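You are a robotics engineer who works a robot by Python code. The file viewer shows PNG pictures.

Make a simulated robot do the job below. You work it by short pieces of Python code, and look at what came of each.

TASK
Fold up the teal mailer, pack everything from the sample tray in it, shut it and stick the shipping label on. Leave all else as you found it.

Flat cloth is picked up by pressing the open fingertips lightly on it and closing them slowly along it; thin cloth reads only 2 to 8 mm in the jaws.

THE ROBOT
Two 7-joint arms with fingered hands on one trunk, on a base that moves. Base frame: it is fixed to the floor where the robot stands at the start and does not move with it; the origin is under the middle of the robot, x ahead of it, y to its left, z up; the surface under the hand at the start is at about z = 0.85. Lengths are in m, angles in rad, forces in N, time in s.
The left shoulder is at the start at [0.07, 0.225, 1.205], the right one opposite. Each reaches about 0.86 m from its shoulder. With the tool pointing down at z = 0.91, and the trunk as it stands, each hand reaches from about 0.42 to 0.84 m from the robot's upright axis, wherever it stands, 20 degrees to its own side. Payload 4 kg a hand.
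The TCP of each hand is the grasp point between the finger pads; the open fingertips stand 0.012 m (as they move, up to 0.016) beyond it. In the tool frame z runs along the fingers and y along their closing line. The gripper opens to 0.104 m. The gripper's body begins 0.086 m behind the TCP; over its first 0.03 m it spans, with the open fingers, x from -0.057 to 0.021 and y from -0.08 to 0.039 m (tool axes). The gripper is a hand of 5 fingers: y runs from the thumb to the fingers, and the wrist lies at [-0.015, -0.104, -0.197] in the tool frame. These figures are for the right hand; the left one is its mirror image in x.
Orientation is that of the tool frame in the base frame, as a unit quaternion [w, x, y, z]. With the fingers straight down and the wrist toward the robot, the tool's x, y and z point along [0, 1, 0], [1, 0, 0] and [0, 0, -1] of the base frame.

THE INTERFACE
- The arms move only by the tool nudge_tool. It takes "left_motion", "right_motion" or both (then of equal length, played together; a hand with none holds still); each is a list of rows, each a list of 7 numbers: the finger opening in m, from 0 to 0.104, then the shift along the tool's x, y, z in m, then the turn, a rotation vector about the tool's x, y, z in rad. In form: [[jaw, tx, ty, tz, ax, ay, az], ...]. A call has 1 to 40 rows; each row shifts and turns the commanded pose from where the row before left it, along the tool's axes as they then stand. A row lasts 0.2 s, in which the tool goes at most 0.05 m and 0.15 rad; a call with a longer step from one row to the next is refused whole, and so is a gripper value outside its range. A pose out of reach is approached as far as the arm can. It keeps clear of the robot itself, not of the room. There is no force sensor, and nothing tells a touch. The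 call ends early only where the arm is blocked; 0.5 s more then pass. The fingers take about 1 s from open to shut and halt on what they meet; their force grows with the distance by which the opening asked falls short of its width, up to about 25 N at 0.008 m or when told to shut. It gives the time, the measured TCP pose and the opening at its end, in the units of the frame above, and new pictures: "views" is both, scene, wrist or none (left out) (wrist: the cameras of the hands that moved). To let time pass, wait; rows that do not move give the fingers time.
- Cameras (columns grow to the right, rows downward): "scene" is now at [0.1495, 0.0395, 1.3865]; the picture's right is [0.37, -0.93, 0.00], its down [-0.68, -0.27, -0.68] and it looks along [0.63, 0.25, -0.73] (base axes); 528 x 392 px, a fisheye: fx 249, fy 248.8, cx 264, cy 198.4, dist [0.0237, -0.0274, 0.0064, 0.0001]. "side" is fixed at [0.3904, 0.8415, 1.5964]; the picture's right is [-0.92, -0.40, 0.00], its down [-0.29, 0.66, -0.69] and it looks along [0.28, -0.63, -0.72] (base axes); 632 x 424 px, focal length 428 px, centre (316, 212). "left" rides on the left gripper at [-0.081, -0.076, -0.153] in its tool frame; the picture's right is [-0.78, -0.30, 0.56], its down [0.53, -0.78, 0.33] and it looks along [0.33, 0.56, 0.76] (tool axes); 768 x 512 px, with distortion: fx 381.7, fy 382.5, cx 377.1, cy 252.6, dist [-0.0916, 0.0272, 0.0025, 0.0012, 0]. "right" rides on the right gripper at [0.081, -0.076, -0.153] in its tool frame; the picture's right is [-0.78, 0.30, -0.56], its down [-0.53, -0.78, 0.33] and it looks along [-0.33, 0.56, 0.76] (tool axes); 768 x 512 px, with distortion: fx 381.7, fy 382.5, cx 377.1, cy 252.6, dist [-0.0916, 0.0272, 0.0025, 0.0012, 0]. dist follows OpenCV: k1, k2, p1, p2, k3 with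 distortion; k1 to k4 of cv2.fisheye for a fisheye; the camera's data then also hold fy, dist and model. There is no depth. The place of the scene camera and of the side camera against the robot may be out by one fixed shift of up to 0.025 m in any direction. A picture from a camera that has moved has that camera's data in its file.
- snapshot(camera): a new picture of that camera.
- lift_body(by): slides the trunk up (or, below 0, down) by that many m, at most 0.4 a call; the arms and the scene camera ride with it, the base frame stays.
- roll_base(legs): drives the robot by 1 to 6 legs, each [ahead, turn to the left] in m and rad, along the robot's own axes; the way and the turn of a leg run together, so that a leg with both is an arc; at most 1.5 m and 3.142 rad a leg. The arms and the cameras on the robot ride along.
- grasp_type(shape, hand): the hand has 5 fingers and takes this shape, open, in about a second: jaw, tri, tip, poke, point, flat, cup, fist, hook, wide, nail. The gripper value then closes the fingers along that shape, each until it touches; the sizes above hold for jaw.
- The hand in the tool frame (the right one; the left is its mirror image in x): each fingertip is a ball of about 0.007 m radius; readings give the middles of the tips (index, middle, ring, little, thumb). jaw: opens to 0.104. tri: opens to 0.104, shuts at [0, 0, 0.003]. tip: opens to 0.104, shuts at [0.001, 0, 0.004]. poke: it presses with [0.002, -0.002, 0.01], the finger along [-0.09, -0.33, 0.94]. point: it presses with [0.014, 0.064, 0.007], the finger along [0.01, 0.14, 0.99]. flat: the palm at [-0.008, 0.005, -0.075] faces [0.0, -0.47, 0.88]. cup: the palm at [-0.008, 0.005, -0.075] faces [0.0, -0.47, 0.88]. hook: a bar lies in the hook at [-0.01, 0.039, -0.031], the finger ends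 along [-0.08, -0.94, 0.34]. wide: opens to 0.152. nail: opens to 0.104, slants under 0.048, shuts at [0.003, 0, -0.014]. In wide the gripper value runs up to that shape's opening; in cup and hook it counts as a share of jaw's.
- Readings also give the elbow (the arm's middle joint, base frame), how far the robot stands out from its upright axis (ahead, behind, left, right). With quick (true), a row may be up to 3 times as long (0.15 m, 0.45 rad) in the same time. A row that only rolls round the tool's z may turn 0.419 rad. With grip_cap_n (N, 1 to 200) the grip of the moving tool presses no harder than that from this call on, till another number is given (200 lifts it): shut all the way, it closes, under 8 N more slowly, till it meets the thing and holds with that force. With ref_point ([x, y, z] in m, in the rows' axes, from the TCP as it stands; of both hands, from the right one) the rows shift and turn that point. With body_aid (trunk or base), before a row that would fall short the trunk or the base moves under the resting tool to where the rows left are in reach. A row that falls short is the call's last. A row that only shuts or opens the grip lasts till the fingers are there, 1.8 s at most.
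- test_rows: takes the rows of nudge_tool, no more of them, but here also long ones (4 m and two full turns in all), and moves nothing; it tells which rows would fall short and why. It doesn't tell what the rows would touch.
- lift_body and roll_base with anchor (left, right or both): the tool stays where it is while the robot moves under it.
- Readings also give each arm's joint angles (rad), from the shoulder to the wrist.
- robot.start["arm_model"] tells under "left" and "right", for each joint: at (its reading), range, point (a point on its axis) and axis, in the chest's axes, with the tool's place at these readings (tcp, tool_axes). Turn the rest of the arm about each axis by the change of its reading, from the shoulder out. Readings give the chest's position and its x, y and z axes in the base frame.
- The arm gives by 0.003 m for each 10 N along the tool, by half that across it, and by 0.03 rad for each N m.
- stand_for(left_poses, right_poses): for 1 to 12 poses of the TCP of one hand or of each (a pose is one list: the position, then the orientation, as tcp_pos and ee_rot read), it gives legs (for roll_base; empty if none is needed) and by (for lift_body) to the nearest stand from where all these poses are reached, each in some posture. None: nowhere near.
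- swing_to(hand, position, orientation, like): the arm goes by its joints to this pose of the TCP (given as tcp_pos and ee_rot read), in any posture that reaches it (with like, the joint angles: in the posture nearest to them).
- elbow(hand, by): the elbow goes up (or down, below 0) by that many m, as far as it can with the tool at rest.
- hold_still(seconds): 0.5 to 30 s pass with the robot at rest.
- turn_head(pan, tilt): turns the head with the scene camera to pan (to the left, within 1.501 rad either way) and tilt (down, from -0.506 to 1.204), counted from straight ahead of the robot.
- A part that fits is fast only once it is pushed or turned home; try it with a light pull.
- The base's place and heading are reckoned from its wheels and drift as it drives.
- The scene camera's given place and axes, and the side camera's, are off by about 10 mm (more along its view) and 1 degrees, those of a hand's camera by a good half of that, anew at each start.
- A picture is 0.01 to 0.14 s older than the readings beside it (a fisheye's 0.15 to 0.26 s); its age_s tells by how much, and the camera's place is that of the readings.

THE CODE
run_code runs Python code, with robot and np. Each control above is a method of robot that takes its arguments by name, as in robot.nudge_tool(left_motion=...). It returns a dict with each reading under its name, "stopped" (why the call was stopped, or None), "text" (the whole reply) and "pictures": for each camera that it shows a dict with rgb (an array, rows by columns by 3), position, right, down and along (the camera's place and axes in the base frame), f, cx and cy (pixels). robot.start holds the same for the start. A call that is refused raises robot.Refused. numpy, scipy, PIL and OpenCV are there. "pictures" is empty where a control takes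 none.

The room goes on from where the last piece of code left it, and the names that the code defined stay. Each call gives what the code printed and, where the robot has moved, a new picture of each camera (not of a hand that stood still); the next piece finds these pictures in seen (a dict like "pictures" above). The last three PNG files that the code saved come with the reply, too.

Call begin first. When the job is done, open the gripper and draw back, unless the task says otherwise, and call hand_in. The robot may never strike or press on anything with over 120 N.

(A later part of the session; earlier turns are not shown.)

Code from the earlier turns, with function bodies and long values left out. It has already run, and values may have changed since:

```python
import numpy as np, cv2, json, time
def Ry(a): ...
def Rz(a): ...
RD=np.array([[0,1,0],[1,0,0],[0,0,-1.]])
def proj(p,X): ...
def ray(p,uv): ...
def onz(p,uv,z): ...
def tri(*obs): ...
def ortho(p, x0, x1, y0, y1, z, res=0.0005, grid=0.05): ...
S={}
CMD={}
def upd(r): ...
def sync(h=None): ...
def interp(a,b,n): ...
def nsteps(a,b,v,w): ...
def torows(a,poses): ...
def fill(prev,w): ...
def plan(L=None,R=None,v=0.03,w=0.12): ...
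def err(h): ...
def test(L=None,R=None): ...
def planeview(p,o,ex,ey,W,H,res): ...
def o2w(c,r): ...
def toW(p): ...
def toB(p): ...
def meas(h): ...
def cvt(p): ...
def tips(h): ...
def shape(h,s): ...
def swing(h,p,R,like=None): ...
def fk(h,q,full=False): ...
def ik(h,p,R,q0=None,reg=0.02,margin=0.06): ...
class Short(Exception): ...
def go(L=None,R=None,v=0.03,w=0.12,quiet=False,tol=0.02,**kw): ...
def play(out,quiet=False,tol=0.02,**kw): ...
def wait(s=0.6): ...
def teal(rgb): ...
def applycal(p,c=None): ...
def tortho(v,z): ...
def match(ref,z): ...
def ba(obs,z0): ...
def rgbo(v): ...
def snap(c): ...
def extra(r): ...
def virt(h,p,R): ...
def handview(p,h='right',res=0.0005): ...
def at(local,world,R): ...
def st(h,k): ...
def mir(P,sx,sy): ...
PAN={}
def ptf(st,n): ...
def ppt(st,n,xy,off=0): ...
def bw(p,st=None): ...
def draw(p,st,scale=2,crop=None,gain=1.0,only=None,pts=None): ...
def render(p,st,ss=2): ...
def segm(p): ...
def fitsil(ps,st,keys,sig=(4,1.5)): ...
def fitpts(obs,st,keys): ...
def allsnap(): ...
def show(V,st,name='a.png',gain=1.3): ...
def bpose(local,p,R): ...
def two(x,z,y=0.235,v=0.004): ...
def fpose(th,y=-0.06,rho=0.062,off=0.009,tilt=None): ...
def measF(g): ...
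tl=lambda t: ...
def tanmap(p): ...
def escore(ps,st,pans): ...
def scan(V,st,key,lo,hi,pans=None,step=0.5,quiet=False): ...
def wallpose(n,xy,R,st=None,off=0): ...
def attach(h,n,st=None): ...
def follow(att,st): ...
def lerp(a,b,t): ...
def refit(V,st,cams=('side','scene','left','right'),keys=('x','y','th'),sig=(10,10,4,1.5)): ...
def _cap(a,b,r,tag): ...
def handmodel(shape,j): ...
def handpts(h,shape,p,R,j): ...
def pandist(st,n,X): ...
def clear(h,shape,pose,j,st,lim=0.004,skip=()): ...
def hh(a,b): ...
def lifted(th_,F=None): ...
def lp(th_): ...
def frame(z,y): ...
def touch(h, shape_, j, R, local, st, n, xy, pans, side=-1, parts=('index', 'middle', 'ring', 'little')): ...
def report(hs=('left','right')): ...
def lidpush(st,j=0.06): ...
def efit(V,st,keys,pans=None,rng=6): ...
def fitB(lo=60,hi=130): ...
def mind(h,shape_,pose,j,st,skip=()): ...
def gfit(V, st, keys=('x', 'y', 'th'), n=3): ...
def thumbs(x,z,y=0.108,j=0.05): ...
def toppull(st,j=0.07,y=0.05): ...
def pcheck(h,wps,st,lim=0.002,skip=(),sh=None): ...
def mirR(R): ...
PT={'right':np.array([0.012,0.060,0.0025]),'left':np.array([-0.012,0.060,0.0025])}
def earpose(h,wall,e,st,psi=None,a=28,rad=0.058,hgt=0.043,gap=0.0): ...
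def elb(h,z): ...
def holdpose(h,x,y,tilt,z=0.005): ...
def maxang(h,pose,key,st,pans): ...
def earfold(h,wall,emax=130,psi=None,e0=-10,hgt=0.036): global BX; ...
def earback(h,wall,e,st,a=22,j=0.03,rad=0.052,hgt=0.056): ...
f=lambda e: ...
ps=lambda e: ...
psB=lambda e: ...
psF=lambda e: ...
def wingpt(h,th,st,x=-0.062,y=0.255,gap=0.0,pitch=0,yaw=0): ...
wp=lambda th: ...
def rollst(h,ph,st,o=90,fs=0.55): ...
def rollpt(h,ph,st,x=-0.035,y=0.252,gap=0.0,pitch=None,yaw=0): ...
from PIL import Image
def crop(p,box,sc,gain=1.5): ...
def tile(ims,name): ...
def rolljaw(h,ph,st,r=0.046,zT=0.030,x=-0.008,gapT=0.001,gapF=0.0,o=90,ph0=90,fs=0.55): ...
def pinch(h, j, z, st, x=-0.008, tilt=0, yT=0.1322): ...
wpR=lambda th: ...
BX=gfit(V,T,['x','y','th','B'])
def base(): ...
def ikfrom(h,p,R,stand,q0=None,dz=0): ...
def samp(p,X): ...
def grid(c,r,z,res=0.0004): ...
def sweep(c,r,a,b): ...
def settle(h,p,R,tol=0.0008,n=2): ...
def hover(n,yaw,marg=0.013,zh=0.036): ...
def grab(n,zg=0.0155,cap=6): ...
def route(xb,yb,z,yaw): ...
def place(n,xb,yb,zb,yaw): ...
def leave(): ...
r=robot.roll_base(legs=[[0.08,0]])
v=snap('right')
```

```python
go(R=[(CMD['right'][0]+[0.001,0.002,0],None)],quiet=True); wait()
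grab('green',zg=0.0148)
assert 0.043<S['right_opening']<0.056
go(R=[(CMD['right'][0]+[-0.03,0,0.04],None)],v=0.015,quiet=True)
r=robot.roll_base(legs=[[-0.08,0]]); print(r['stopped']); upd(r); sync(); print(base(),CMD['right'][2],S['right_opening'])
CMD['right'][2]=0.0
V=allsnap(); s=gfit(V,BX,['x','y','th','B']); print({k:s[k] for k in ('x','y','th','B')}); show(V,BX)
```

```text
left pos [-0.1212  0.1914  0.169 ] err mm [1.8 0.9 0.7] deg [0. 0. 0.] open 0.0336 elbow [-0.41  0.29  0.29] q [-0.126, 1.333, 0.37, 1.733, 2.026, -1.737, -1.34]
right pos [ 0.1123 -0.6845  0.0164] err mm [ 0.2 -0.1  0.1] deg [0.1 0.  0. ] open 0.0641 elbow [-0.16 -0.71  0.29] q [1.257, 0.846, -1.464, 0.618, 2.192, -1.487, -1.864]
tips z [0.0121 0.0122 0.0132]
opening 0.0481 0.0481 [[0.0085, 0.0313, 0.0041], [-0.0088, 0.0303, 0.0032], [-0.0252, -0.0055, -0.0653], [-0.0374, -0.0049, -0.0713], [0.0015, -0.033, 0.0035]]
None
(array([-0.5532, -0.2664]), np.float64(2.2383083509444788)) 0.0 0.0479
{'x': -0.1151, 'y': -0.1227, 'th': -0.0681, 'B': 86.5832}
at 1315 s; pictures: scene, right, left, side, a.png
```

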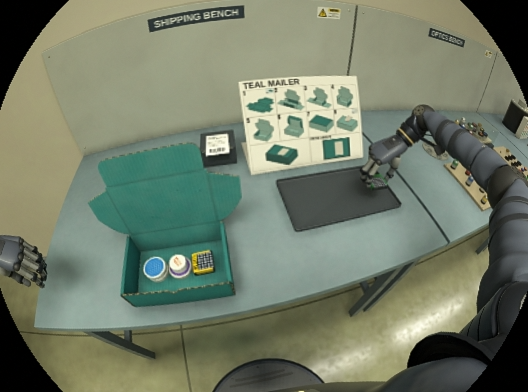

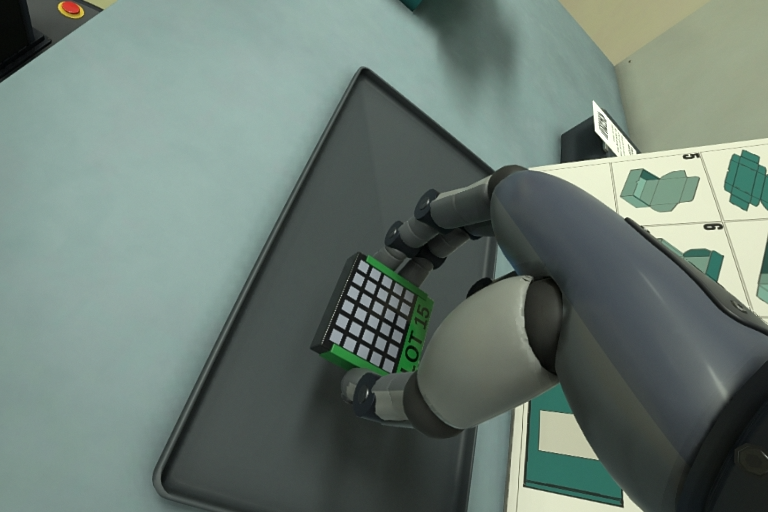

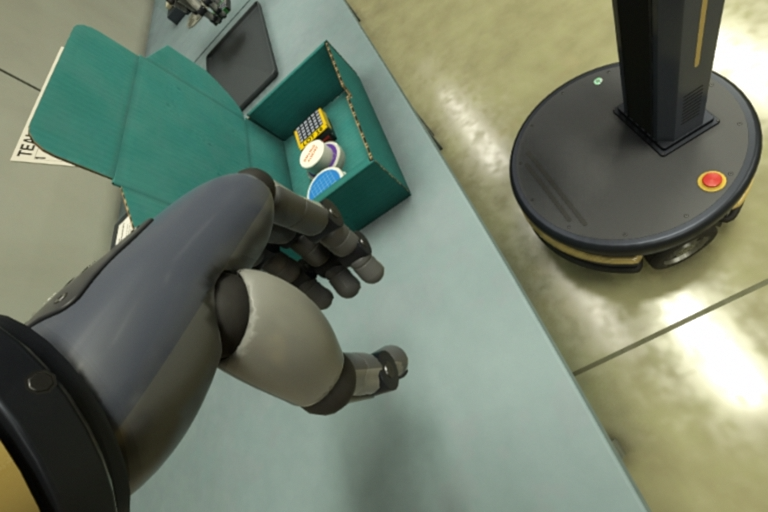

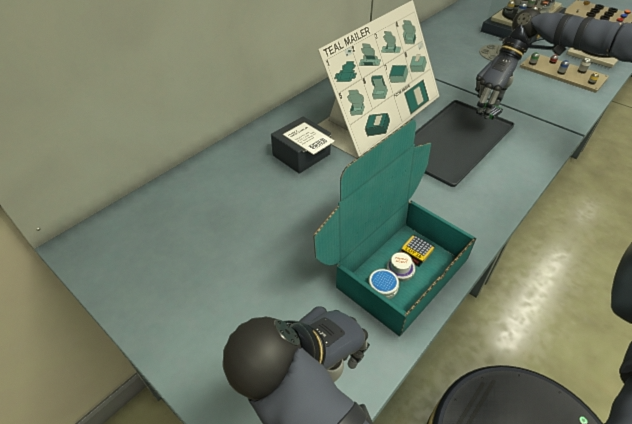

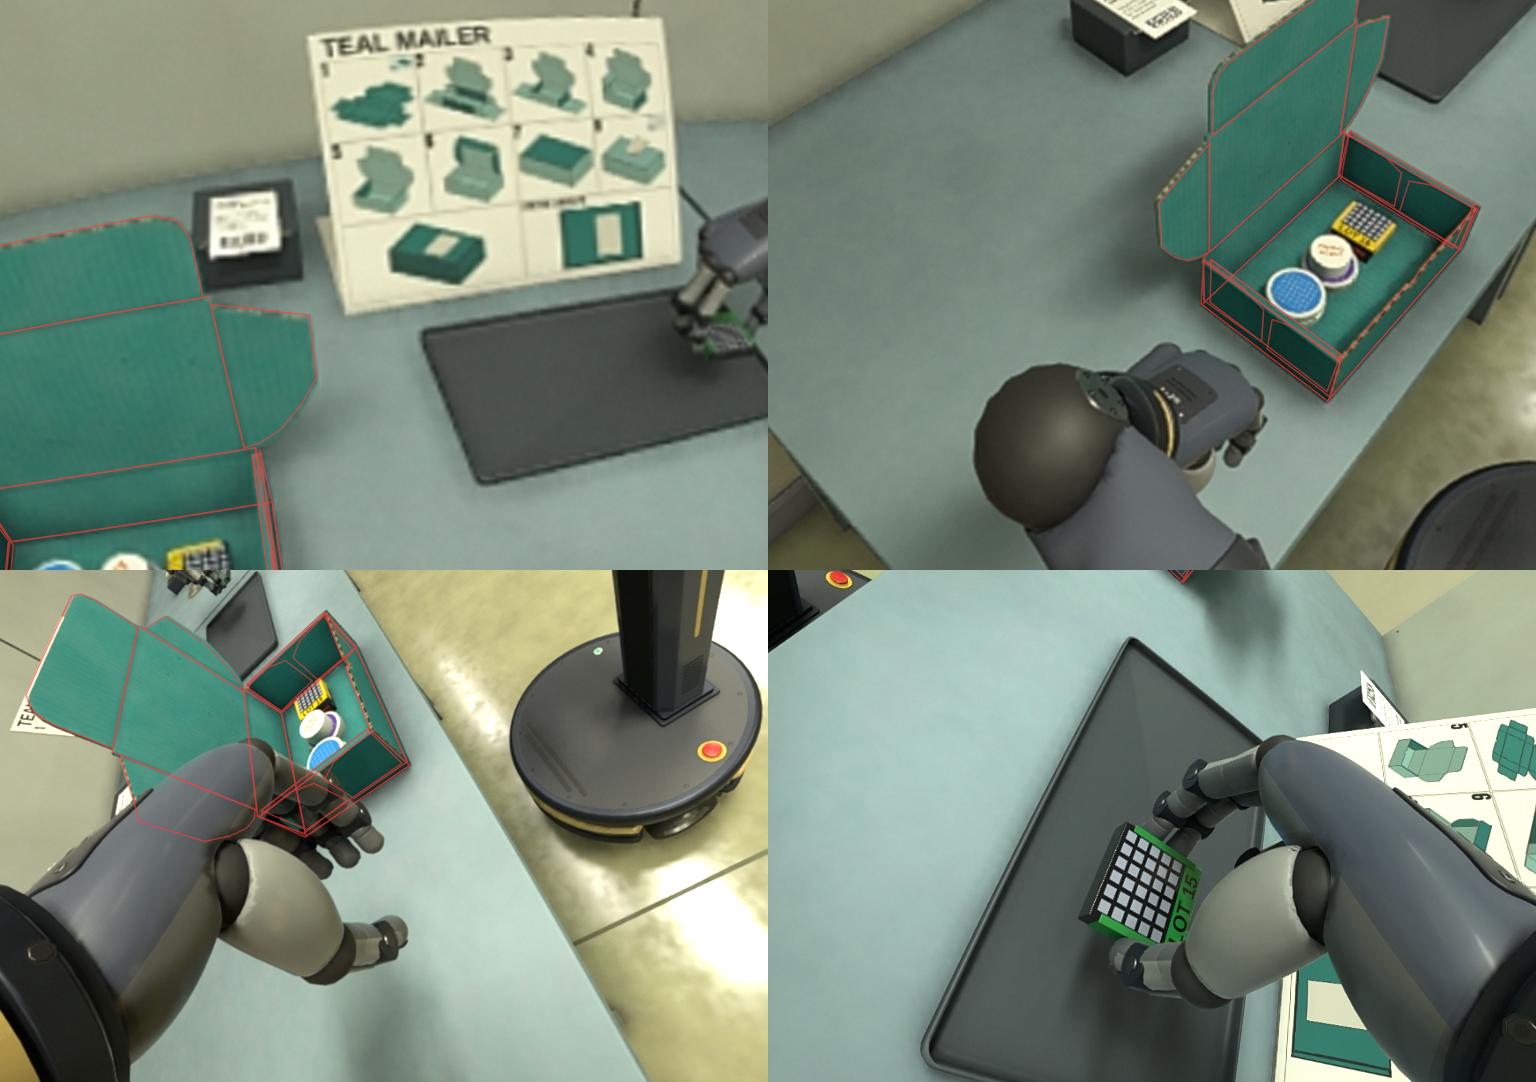

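```python
v=place('green',0.0075,-0.0595,0.0025+0.0235,3)
crop(v,(0,0,768,512),1.5,1.3).save('b.png')
for k in ('B','lid','tuck','dL','dR','F'): print(k,PAN[k])
report()
```

```text
{}
carried 0.0477
down [-0.1066 -0.1816  0.0406] target [-0.1068 -0.1833  0.038 ]
B ('base', (0.0788, 0), (0, -1, 0), [(0.0788, -0.1198), (0.1518, -0.1198), (0.1518, 0.1198), (0.0788, 0.1198)])
lid ('B', (0.1518, 0), (0, -1, 0), [(0.1518, -0.111), (0.3058, -0.111), (0.3058, 0.111), (0.1518, 0.111)])
tuck ('lid', (0.3058, 0), (0, -1, 0), [(0.3058, -0.107), (0.353, -0.107), (0.367, -0.101), (0.373, -0.087), (0.373, 0.087), (0.367, 0.101), (0.353, 0.107), (0.3058, 0.107)])
dL ('lid', (0, 0.111), (1, 0, 0), [(0.154, 0.111), (0.157, 0.125), (0.168, 0.142), (0.19, 0.16), (0.218, 0.1755), (0.277, 0.1755), (0.299, 0.111)])
dR ('lid', (0, -0.111), (-1, 0, 0), [(0.154, -0.111), (0.157, -0.125), (0.168, -0.142), (0.19, -0.16), (0.218, -0.1755), (0.277, -0.1755), (0.299, -0.111)])
F ('base', (-0.0788, 0), (0, 1, 0), [(-0.0788, -0.1198), (-0.1518, -0.1198), (-0.1518, -0.011), (-0.142, 0), (-0.1518, 0.011), (-0.1518, 0.1198), (-0.0788, 0.1198)])
left pos [-0.2014  0.19    0.1675] err mm [-0.7  0.8  2.1] deg [ 0.  -0.1  0. ] open 0.0336 elbow [-0.49  0.29  0.28] q [-0.115, 1.344, 0.375, 1.733, 2.04, -1.745, -1.33]
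right pos [-0.1246 -0.1843  0.1242] err mm [-0.1 -1.  -0.8] deg [ 0.  0. -0.] open 0.0633 elbow [-0.15 -0.51  0.3 ] q [1.428, 0.152, -1.546, 2.023, 0.806, -1.785, 1.752]
at 1332 s; pictures: scene, right, side, b.png
```

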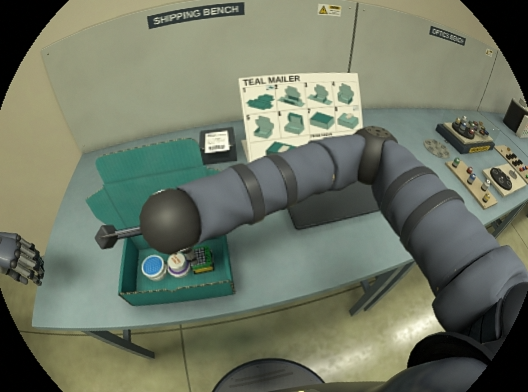

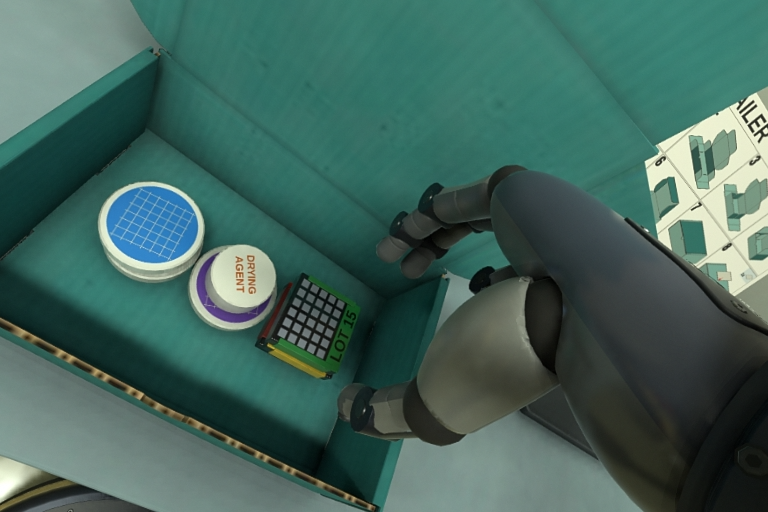

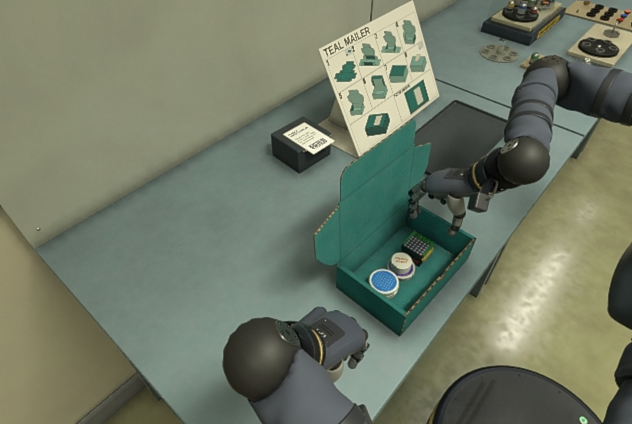

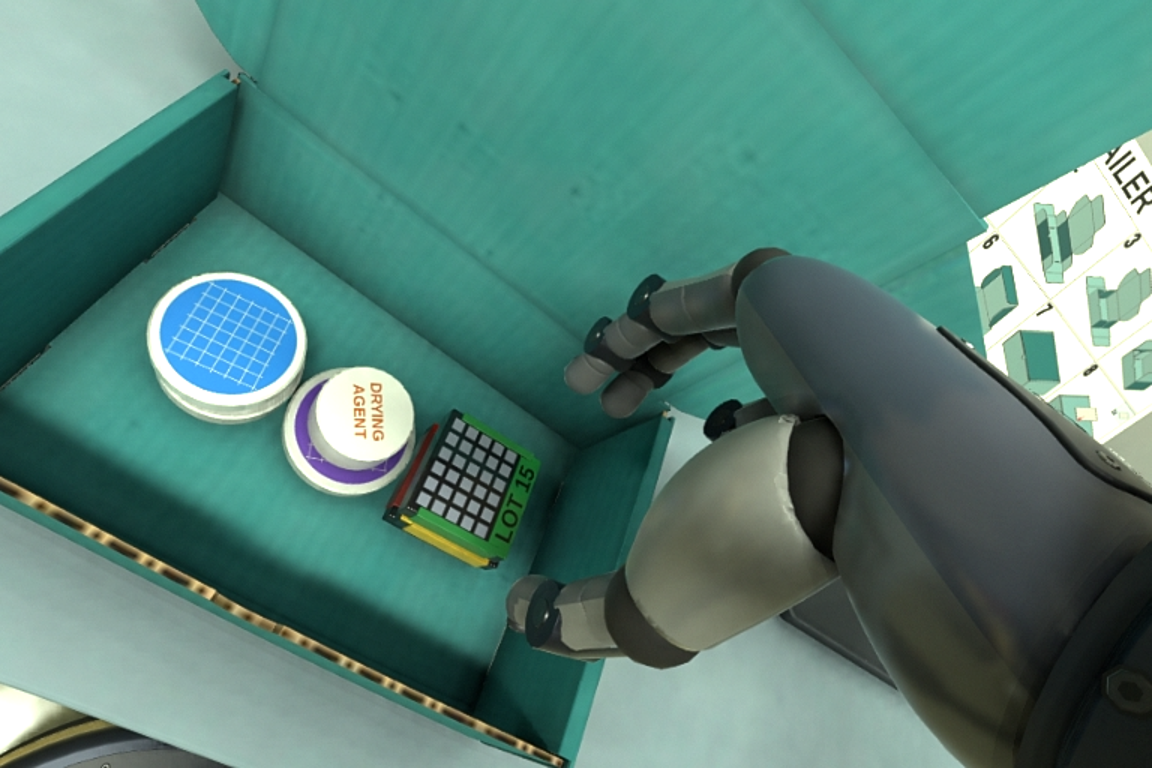

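```python
BX=dict(BX,**{k:s[k] for k in ('x','y','th','B')}); BX.update(dL=0,dR=0,tuck=0)
PILES=[((0.006,0.062),0.030,0.032),((0.008,0.0),0.030,0.039),((0.007,-0.060),0.037,0.040)]
def pileclear(h,sh,p,R,j):
    X,r,t=handpts(h,sh,p,R,j); out=[]
    for c,rad,top in PILES:
        cw=bw([c[0],c[1],0]); dr=np.maximum(np.linalg.norm(X[:,:2]-cw[:2],axis=1)-rad,0); dz=np.maximum(X[:,2]-top,0)
        d=np.hypot(dr,dz)-r; i=d.argmin(); out.append((t[i],round(d[i]*1000)))
    return out
for x,t in ((-0.048,0),(-0.048,-4),(-0.045,-4),(-0.045,-8)):
    P=holdpose('left',x,0.0,t,0.0042)
    print(x,t,[c for c in clear('left','tip',P,0.09,BX,0.008,skip=('base',)) if 'table' not in c],pileclear('left','tip',P[0],P[1],0.09))
def flappose(h,d,st,psi,a=55,u=0.053,w=0.042,gap=0.0):
    K='R' if h=='right' else 'L'; sg=-1 if h=='right' else 1; n='d'+K; s2=dict(st,**{n:d})
    R=Rz(90+psi)@Ry(-a)@RD
    if h=='left': R=mirR(R)
    R=Rz(st['th'])@R
    return (at(PT[h],ppt(s2,n,(0.1518+u,sg*(0.111+w)),-0.009-gap),R),R),s2
for h in ('right','left'):
  for a in (35,50):
    q=np.array([0.7,0.6,-0.4,1.1,1.8,-1.5,-1.5])
    for d,psi in ((-12,-5),(0,-5),(30,-5),(60,-10),(90,-15),(118,-20)):
        P,s2=flappose(h,d,dict(BX,B=88),psi,a)
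        r=ik(h,P[0],P[1],q); q=r[0]
        print(h,a,d,clear(h,'point',P,0.096,dict(s2,**{'d'+h[0].upper():max(d,0)}),0.005),np.round(q,2),round(r[1],4))
```

```text
-0.048 0 [] [(np.str_('thumb'), 16), (np.str_('ring'), 1), (np.str_('ring'), -1)]
-0.048 -4 [] [(np.str_('thumb'), 17), (np.str_('ring'), 3), (np.str_('ring'), 2)]
-0.045 -4 [] [(np.str_('thumb'), 14), (np.str_('ring'), 3), (np.str_('ring'), 1)]
-0.045 -8 ['index-F 8', 'palm-F 7', 'thenar-F 6'] [(np.str_('thumbtip'), 14), (np.str_('ring'), 4), (np.str_('ring'), 3)]
right 35 -12 ['index-dR 4'] [ 0.59  0.49 -0.41  1.53  1.76 -1.24 -1.09] 0.0
right 35 0 ['index-dR -3', 'indextip-dR -1'] [ 0.56  0.51 -0.41  1.57  1.76 -1.24 -1.08] 0.0
right 35 30 ['index-dR 2', 'indextip-dR -0'] [ 0.5   0.54 -0.39  1.66  1.75 -1.21 -1.04] 0.0
right 35 60 ['index-dR 5', 'indextip-dR -0'] [ 0.4   0.56 -0.38  1.83  1.65 -1.1  -0.91] 0.0
right 35 90 ['indextip-dR -1'] [ 0.34  0.55 -0.4   1.95  1.5  -1.   -0.77] 0.0
right 35 118 ['indextip-dR -1'] [ 0.3   0.5  -0.42  2.03  1.31 -0.94 -0.62] 0.0
right 50 -12 [] [ 0.48  0.4  -0.31  1.4   1.95 -1.24 -1.34] 0.0
right 50 0 ['index-dR -3', 'indextip-dR -1'] [ 0.46  0.41 -0.31  1.44  1.95 -1.24 -1.33] 0.0
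right 50 30 ['index-dR 3', 'indextip-dR -0'] [ 0.39  0.44 -0.3   1.54  1.95 -1.21 -1.31] 0.0
right 50 60 ['indextip-dR -0'] [ 0.27  0.45 -0.28  1.71  1.87 -1.07 -1.23] 0.0
right 50 90 ['indextip-dR -0'] [ 0.19  0.44 -0.3   1.84  1.76 -0.94 -1.15] 0.0
right 50 118 ['indextip-dR -0'] [ 0.15  0.4  -0.33  1.91  1.62 -0.82 -1.06] 0.0
left 35 -12 ['index-dL 4'] [ 0.79  0.71 -0.3   0.9   1.98 -1.77 -1.54] 0.0
left 35 0 ['index-dL -3', 'indextip-dL -1'] [ 0.75  0.73 -0.28  0.94  1.99 -1.77 -1.53] 0.0
left 35 30 ['index-dL 2', 'indextip-dL -0'] [ 0.65  0.78 -0.24  1.08  2.04 -1.74 -1.48] 0.0
left 35 60 ['index-dL 5', 'indextip-dL -0'] [ 0.45  0.83 -0.13  1.32  2.07 -1.59 -1.39] 0.0
left 35 90 ['indextip-dL -1'] [ 0.29  0.85 -0.05  1.51  2.07 -1.44 -1.3 ] 0.0
left 35 118 ['indextip-dL -1'] [ 0.19  0.85 -0.01  1.65  2.02 -1.3  -1.22] 0.0
left 50 -12 [] [ 0.79  0.62 -0.22  0.66  2.08 -1.87 -1.67] 0.0
left 50 0 ['index-dL -3', 'indextip-dL -1'] [ 0.75  0.64 -0.2   0.72  2.1  -1.86 -1.65] 0.0
left 50 30 ['index-dL 3', 'indextip-dL -0'] [ 0.63  0.67 -0.15  0.89  2.14 -1.83 -1.6 ] 0.0
left 50 60 ['indextip-dL -0'] [ 0.41  0.71 -0.05  1.16  2.19 -1.67 -1.51] 0.0
left 50 90 ['indextip-dL -0'] [ 0.25  0.71  0.04  1.37  2.19 -1.51 -1.45] 0.0
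left 50 118 ['indextip-dL -0'] [ 0.14  0.68  0.08  1.52  2.15 -1.36 -1.4 ] 0.0
at 1332 s; pictures: none, as the robot has not moved
```

```python
def pileclear(h,sh,p,R,j):
    X,r,t=handpts(h,sh,p,R,j); Xb=(X-[BX['x'],BX['y'],0])@Rz(BX['th']); out=[]
    for kind,c,rad,top in [('c',(0.006,0.062),0.030,0.032),('c',(0.008,0.0),0.030,0.018),('c',(0.008,0.0),0.022,0.039),('b',(0.007,-0.060),0.028,0.040)]:
        d2=Xb[:,:2]-c
        dr=np.maximum(np.linalg.norm(d2,axis=1)-rad,0) if kind=='c' else np.linalg.norm(np.maximum(np.abs(d2)-rad,0),axis=1)
        d=np.hypot(dr,np.maximum(Xb[:,2]-top,0))-r; i=d.argmin(); out.append((round(d[i]*1000),str(t[i])))
    return min(out)
for h in ('left','right'):
  for y in (-0.03,-0.015,0,0.015,0.03,0.04):
    o=[]
    for x,t in ((-0.05,-3),(-0.048,-7)):
        P=holdpose(h,x,y,t,0.0055)
        o.append(([c for c in clear(h,'tip',P,0.09,BX,0.006,skip=('base',)) if 'table' not in c],pileclear(h,'tip',P[0],P[1],0.09)))
    print(h,y,o)
```

```text
left -0.03 [([], (2, 'ring')), (['index-F 6', 'thenar-F 6'], (4, 'ring'))]
left -0.015 [([], (2, 'ring')), (['index-F 6', 'thenar-F 5'], (4, 'ring'))]
left 0 [([], (2, 'ring')), (['index-F 6', 'thenar-F 5'], (4, 'ring'))]
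left 0.015 [([], (8, 'ring')), (['index-F 6', 'thenar-F 5'], (10, 'ring'))]
left 0.03 [([], (7, 'ring')), (['thenar-F 5'], (9, 'ring'))]
left 0.04 [([], (7, 'ring')), (['thenar-F 5'], (9, 'ring'))]
right -0.03 [([], (4, 'ring')), (['thenar-F 5'], (6, 'ring'))]
right -0.015 [([], (8, 'ring')), (['index-F 6', 'thenar-F 5'], (10, 'ring'))]
right 0 [([], (8, 'ring')), (['index-F 6', 'thenar-F 5'], (10, 'ring'))]
right 0.015 [([], (10, 'ring')), (['index-F 6', 'thenar-F 5'], (12, 'ring'))]
right 0.03 [([], (10, 'ring')), (['index-F 6', 'thenar-F 6'], (12, 'ring'))]
right 0.04 [([], (10, 'ring')), (['index-F 6', 'thenar-F 5'], (12, 'ring'))]
at 1332 s; pictures: none, as the robot has not moved
```

```python
psD=lambda d:np.interp(d,[0,60,120],[8,-5,-18])
P0=flappose('right',-14,BX,psD(0),42)[0]
outR=Rz(BX['th'])@np.array([0,-1,0]); outL=-outR
pf=np.array([-0.08,-0.45,0.2])
go(R=[(np.array([-0.13,-0.36,0.14]),Rz(40)@RD),(pf,Rz(70)@Ry(-20)@RD)],quiet=True)
r=ik('right',pf,P0[1],np.array([0.4,0.7,-0.2,1.5,2.0,-1.4,-1.2])); print(np.round(r[0],2),r[1])
swing('right',pf,P0[1],like=list(r[0])); shape('right','point'); shape('left','tip')
r=robot.turn_head(pan=0.2,tilt=0.9); upd(r)
Ph=holdpose('left',-0.048,0.02,-6,0.0045)
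path=[(Ph[0]+[-0.005,0,0.13],Ph[1],0.104),(Ph[0]+[0,0,0.02],Ph[1])]
w_=pcheck('left',path,BX,lim=0.002); print(w_); assert not w_
go(L=path[:1],quiet=True,grip_cap_n=15); settle('left',path[0][0],Ph[1]); off=CMD['left'][0]-path[0][0]; off[2]=0
go(L=[(path[1][0]+off,Ph[1])],v=0.015); go(L=[(Ph[0]+off,Ph[1])],v=0.006); wait()
V=allsnap(); s=gfit(V,BX,['x','y','th','B']); print({k:s[k] for k in ('x','y','th','B')}); show(V,s)
```

```text
[ 0.56  0.73 -0.18  1.59  2.18 -1.6  -1.12] 3.0967601345447283e-06
right pos [-0.0808 -0.4494  0.2002] err mm [-0.8  0.6  0.2] deg [ 0.1  0.1 -0.2] open 0.0633 elbow [-0.32 -0.74  0.2 ] q [0.648, 0.922, -0.457, 1.593, 2.386, -1.436, -1.258]
{}
left pos [-0.1642 -0.102   0.0288] err mm [-0.8 -1.8  1.8] deg [ 0.2 -0.   0.1] open 0.1042 elbow [-0.39  0.21  0.16] q [0.442, 0.871, -0.644, 2.124, 1.36, -1.279, -0.796]
left pos [-0.1631 -0.1015  0.0111] err mm [ 0.3 -1.4  4.1] deg [ 0.  -0.2  0.1] open 0.1042 elbow [-0.4   0.21  0.16] q [0.41, 0.866, -0.66, 2.096, 1.335, -1.243, -0.833]
{'x': -0.1141, 'y': -0.1259, 'th': -0.6188, 'B': 86.9178}
at 1348 s; pictures: scene, right, left, side, a.png
```

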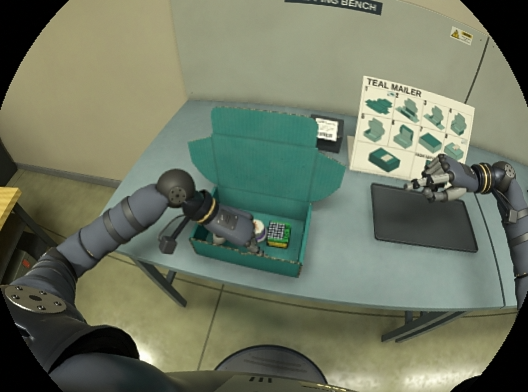

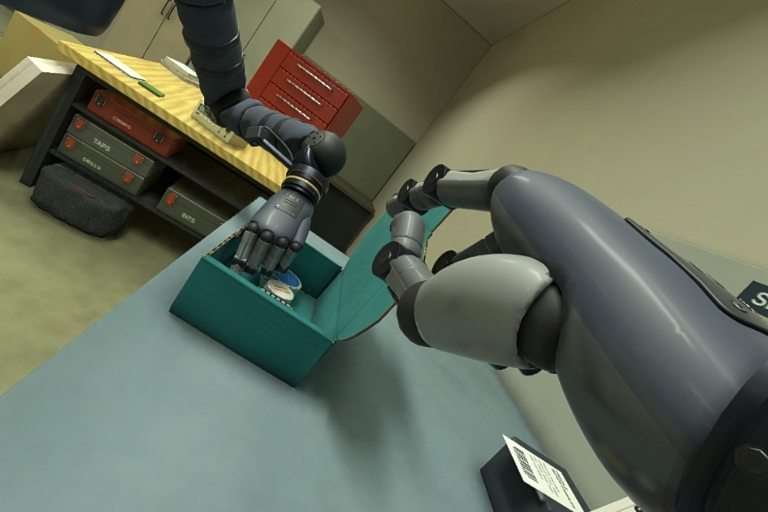

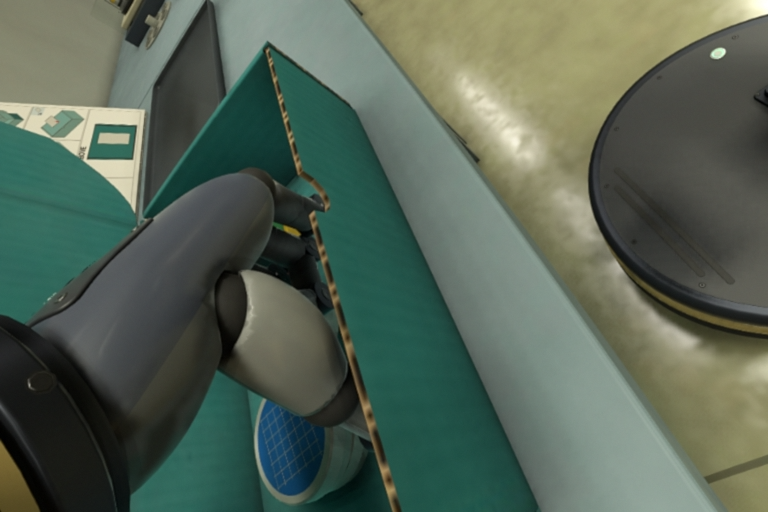

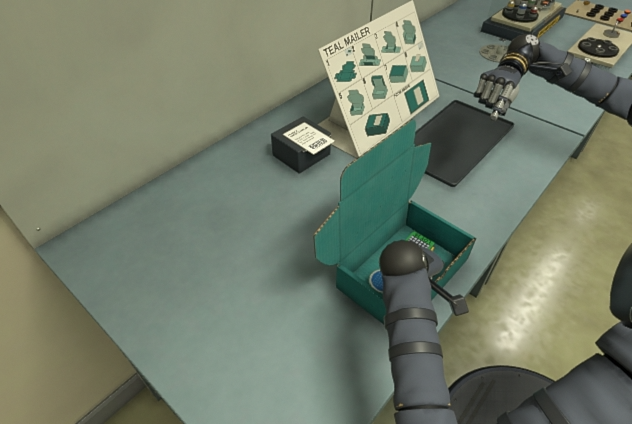

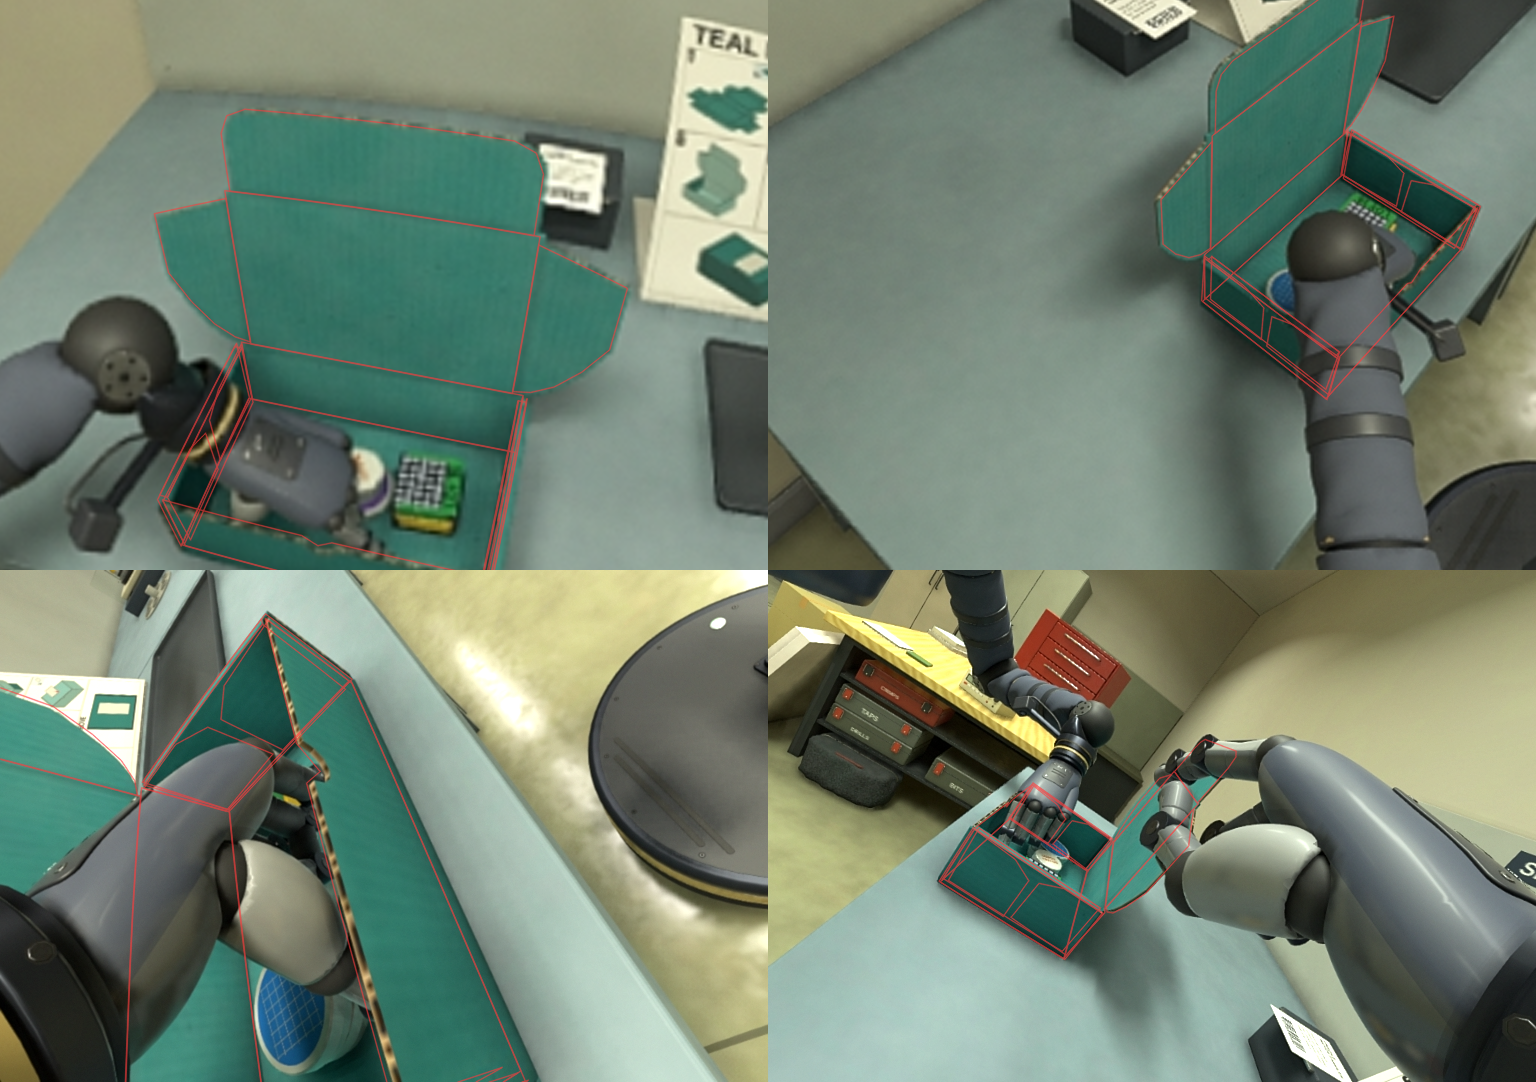

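```python
BX.update(x=-0.1146,y=-0.124,th=-0.2,B=86.6)
def flst(d,st,B1=89.5,l1=5): return dict(st,B=np.interp(d,[0,20],[st['B'],B1]),lid=np.interp(d,[0,20],[st.get('lid',0),l1]))
fR=lambda d:flappose('right',d,flst(d,BX),psD(d),42)[0]
P0=fR(-14)
path=[(P0[0]+outR*0.08+[0,0,0.03],P0[1]),(P0[0]+outR*0.05,P0[1]),P0]
w_=pcheck('right',path,BX,lim=0.002); print(w_); assert not w_
go(R=path)
go(R=[fR(d) for d in (0,10,20,30,40,50)],v=0.006); wait()
V=allsnap(); s=gfit(V,dict(flst(50,BX),dR=50),['B','lid','dR']); scan(V,s,'dR',10,80,pans=['dR']); print({k:s[k] for k in ('x','y','th','B','lid','dR')}); show(V,s)
```

```text
{}
right pos [ 0.0067 -0.3197  0.0917] err mm [-1.1 -1.5  2.1] deg [-0.2 -0.  -0.1] open 0.0001 elbow [-0.25 -0.62  0.16] q [0.799, 0.48, -0.665, 1.154, 2.129, -1.375, -1.443]
right pos [-0.0565 -0.3165  0.0888] err mm [ 0.1 -0.6  0.3] deg [ 0.2  0.5 -0.4] open 0.0001 elbow [-0.32 -0.68  0.13] q [0.52, 0.675, -0.607, 1.651, 2.073, -1.011, -1.255]
scan dR 27.5 score 0.043 median 0.017
{'x': -0.1146, 'y': -0.124, 'th': -0.2, 'B': 87.3859, 'lid': 17.9799, 'dR': 27.5}
at 1355 s; pictures: scene, right, side, a.png
```

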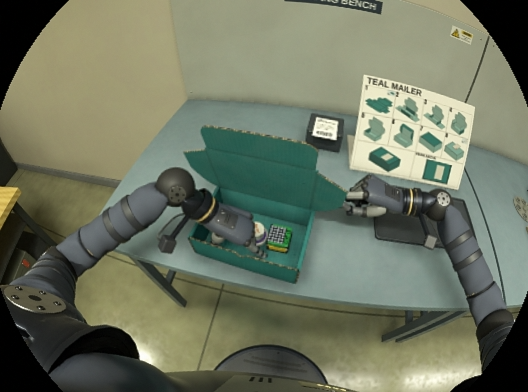

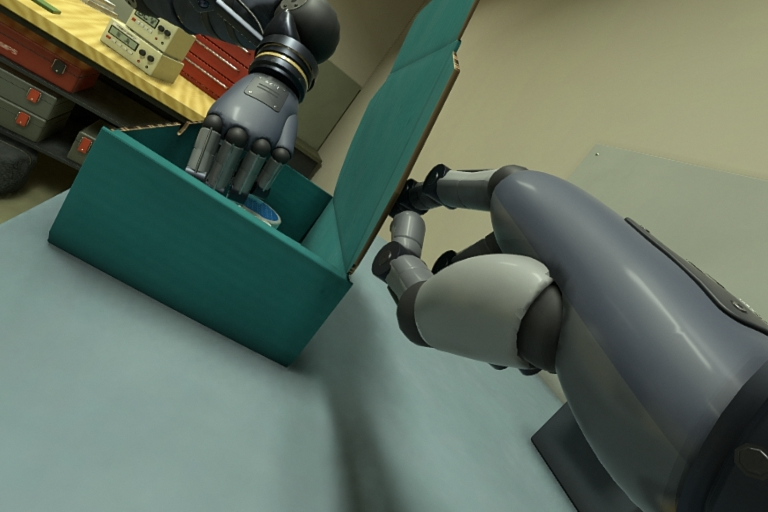

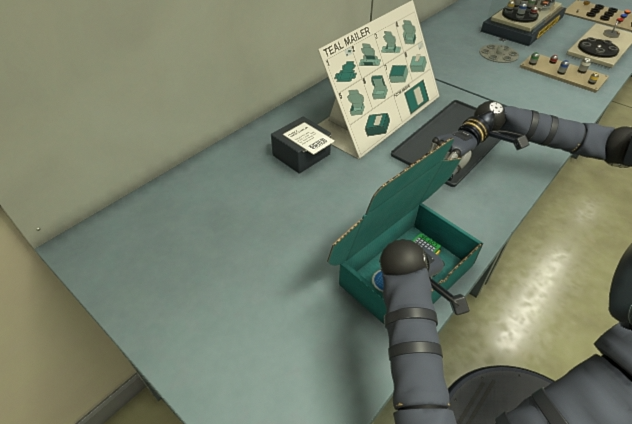

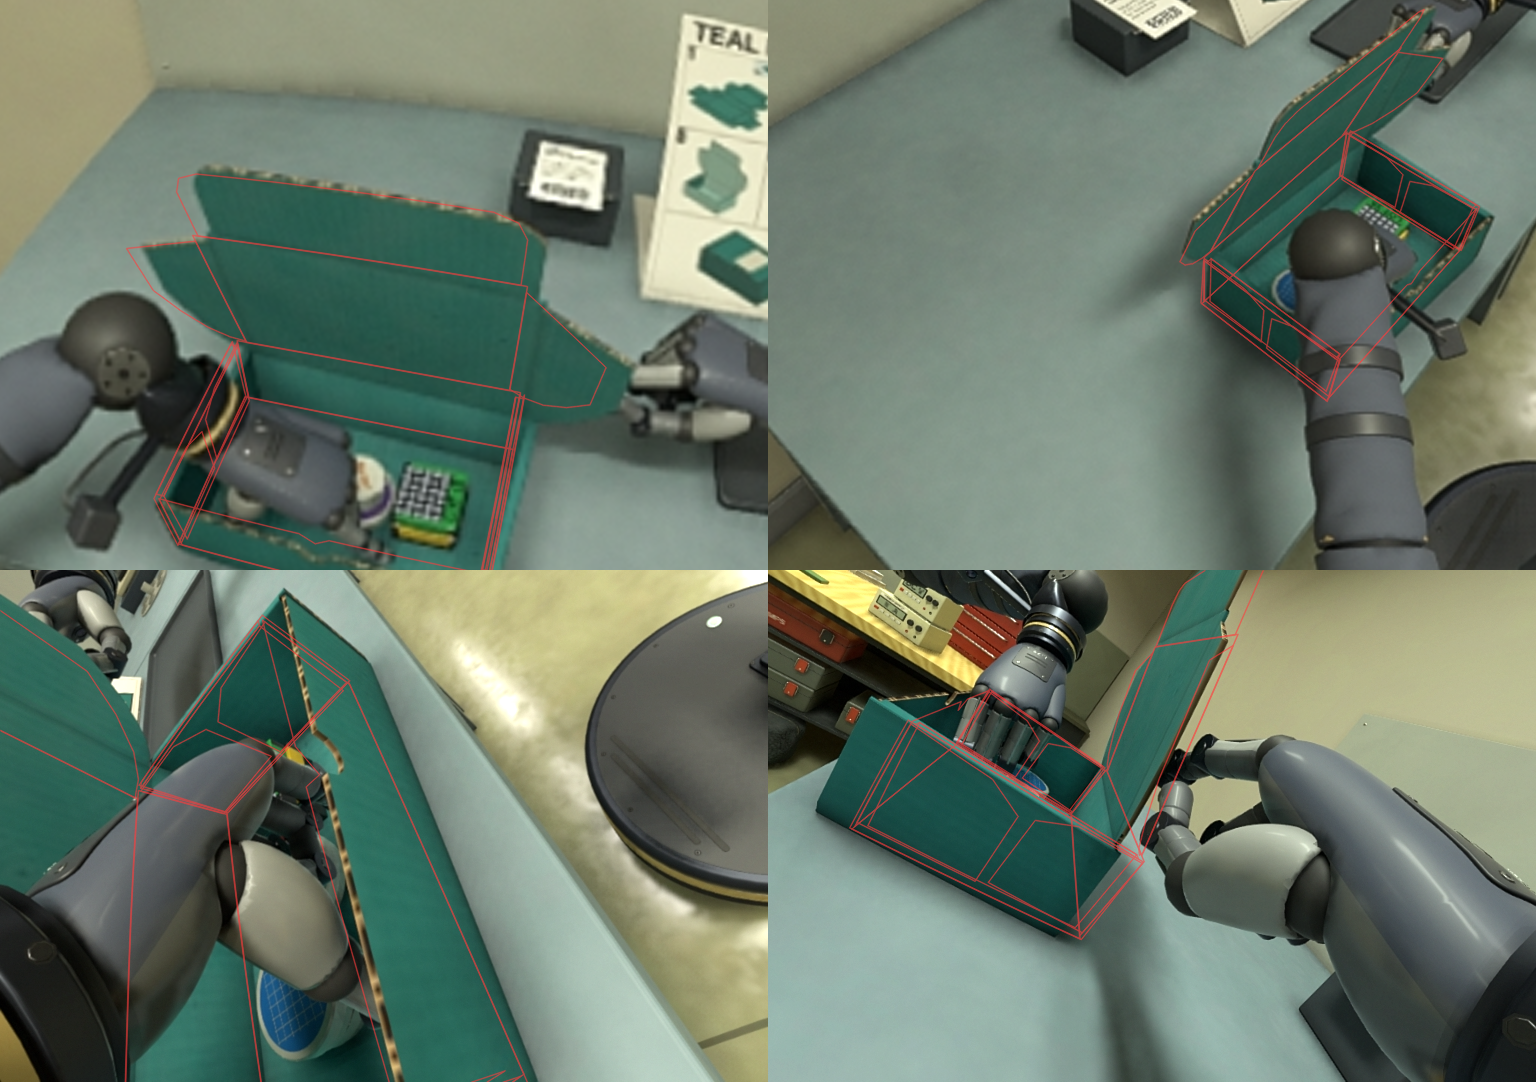

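```python
s=gfit(V,dict(BX,x=-0.121,y=-0.129,th=-5,B=89,lid=14,dR=20),['x','y','th','B','lid','dR']); print({k:s[k] for k in ('x','y','th','B','lid','dR')}); show(V,s); report()
```

```text
{'x': -0.1206, 'y': -0.1308, 'th': -5.6399, 'B': 97.6782, 'lid': 4.0202, 'dR': -1.1844}
left pos [-0.1639 -0.1021  0.0102] err mm [-0.6 -2.   3.2] deg [ 0.5 -0.1  0.1] open 0.0941 elbow [-0.39  0.21  0.15] q [0.419, 0.867, -0.658, 2.103, 1.335, -1.257, -0.819]
right pos [-0.0566 -0.3162  0.0887] err mm [-0.  -0.3  0.2] deg [ 0.2  0.5 -0.4] open 0.0001 elbow [-0.32 -0.68  0.13] q [0.52, 0.675, -0.607, 1.651, 2.073, -1.011, -1.257]
at 1355 s; pictures: a.png
```

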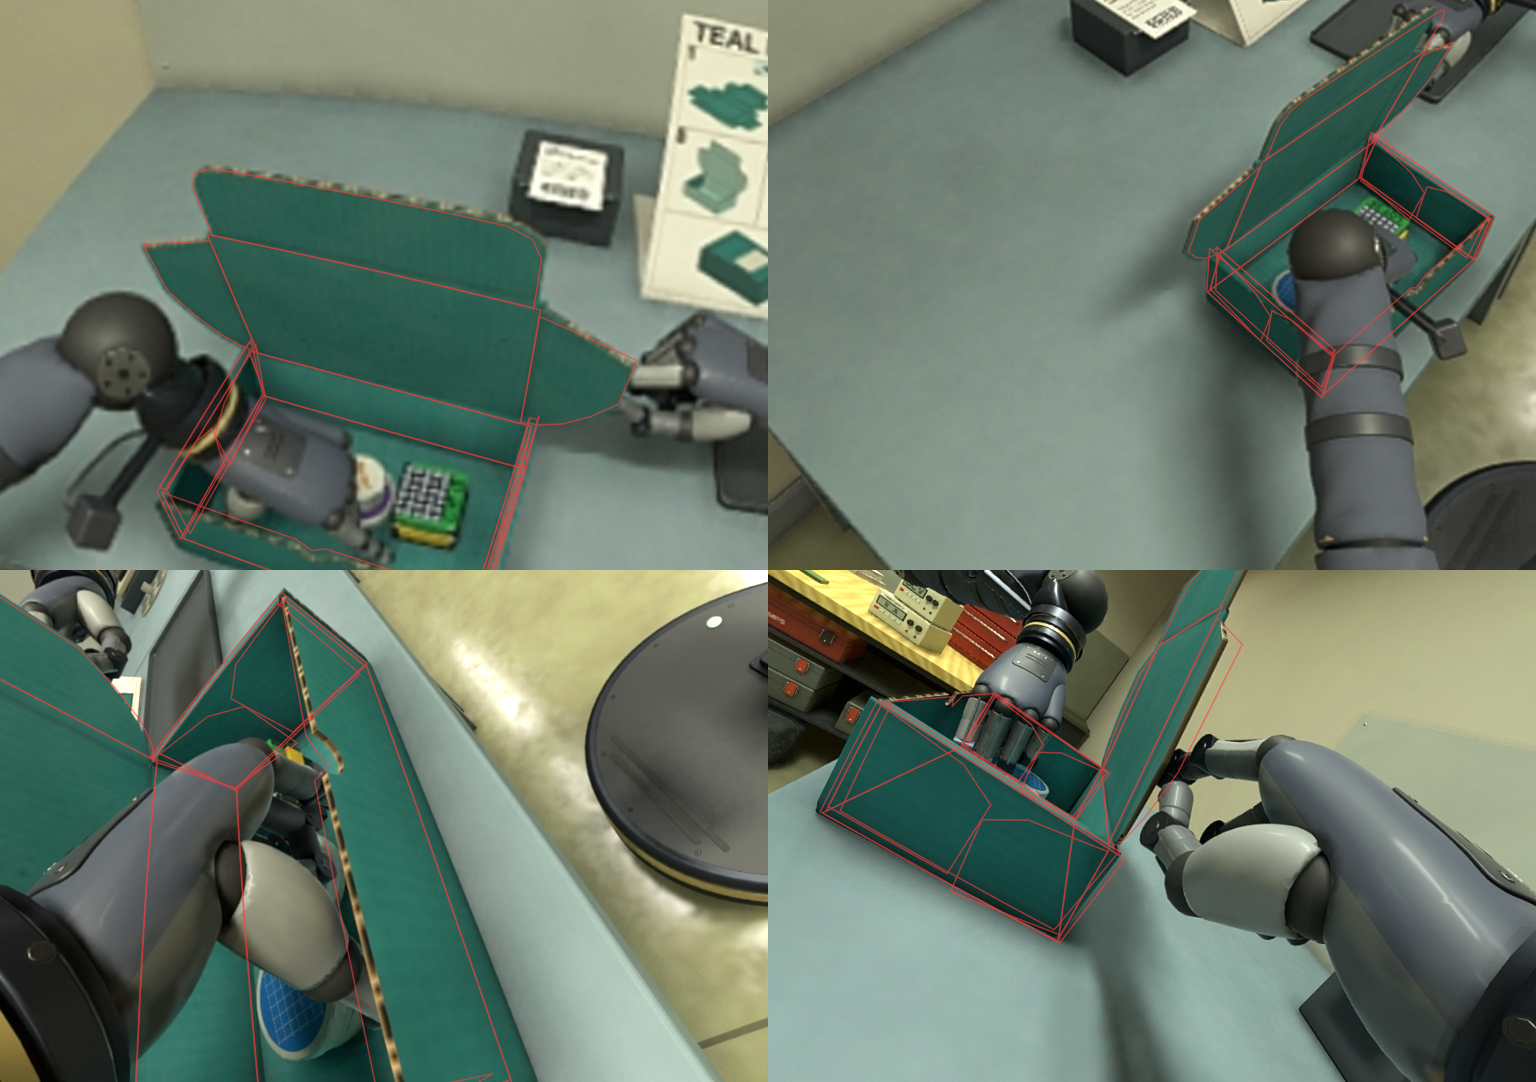

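```python
Vt=V
go(R=[fR(d) for d in (40,30,20,10,0,-14)],v=0.008); go(R=[(CMD['right'][0]+outR*0.05,None)],quiet=True); wait()
V=allsnap(); s=gfit(V,dict(BX,x=-0.121,y=-0.129,th=-5,B=88,lid=2,dR=2),['x','y','th','B','lid','dR']); print({k:s[k] for k in ('x','y','th','B','lid','dR')}); show(V,s); report()
```

```text
right pos [ 0.0066 -0.3172  0.0897] err mm [-1.1  0.9  0.1] deg [0.2 0.  0.4] open 0.0964 elbow [-0.24 -0.62  0.16] q [0.801, 0.478, -0.675, 1.147, 2.138, -1.374, -1.454]
{'x': -0.1212, 'y': -0.1302, 'th': -5.6411, 'B': 95.9257, 'lid': -2.6183, 'dR': -7.3704}
left pos [-0.1645 -0.1012  0.0116] err mm [-1.1 -1.1  4.6] deg [ 0.3 -0.2  0.1] open 0.0873 elbow [-0.39  0.21  0.16] q [0.417, 0.866, -0.658, 2.101, 1.335, -1.251, -0.824]
right pos [ 0.0046 -0.3684  0.0909] err mm [-3.  -0.2  1.3] deg [ 0.1 -0.1  0.1] open 0.0964 elbow [-0.25 -0.64  0.16] q [0.785, 0.55, -0.625, 1.124, 2.168, -1.463, -1.487]
at 1361 s; pictures: scene, right, left, side, a.png
```

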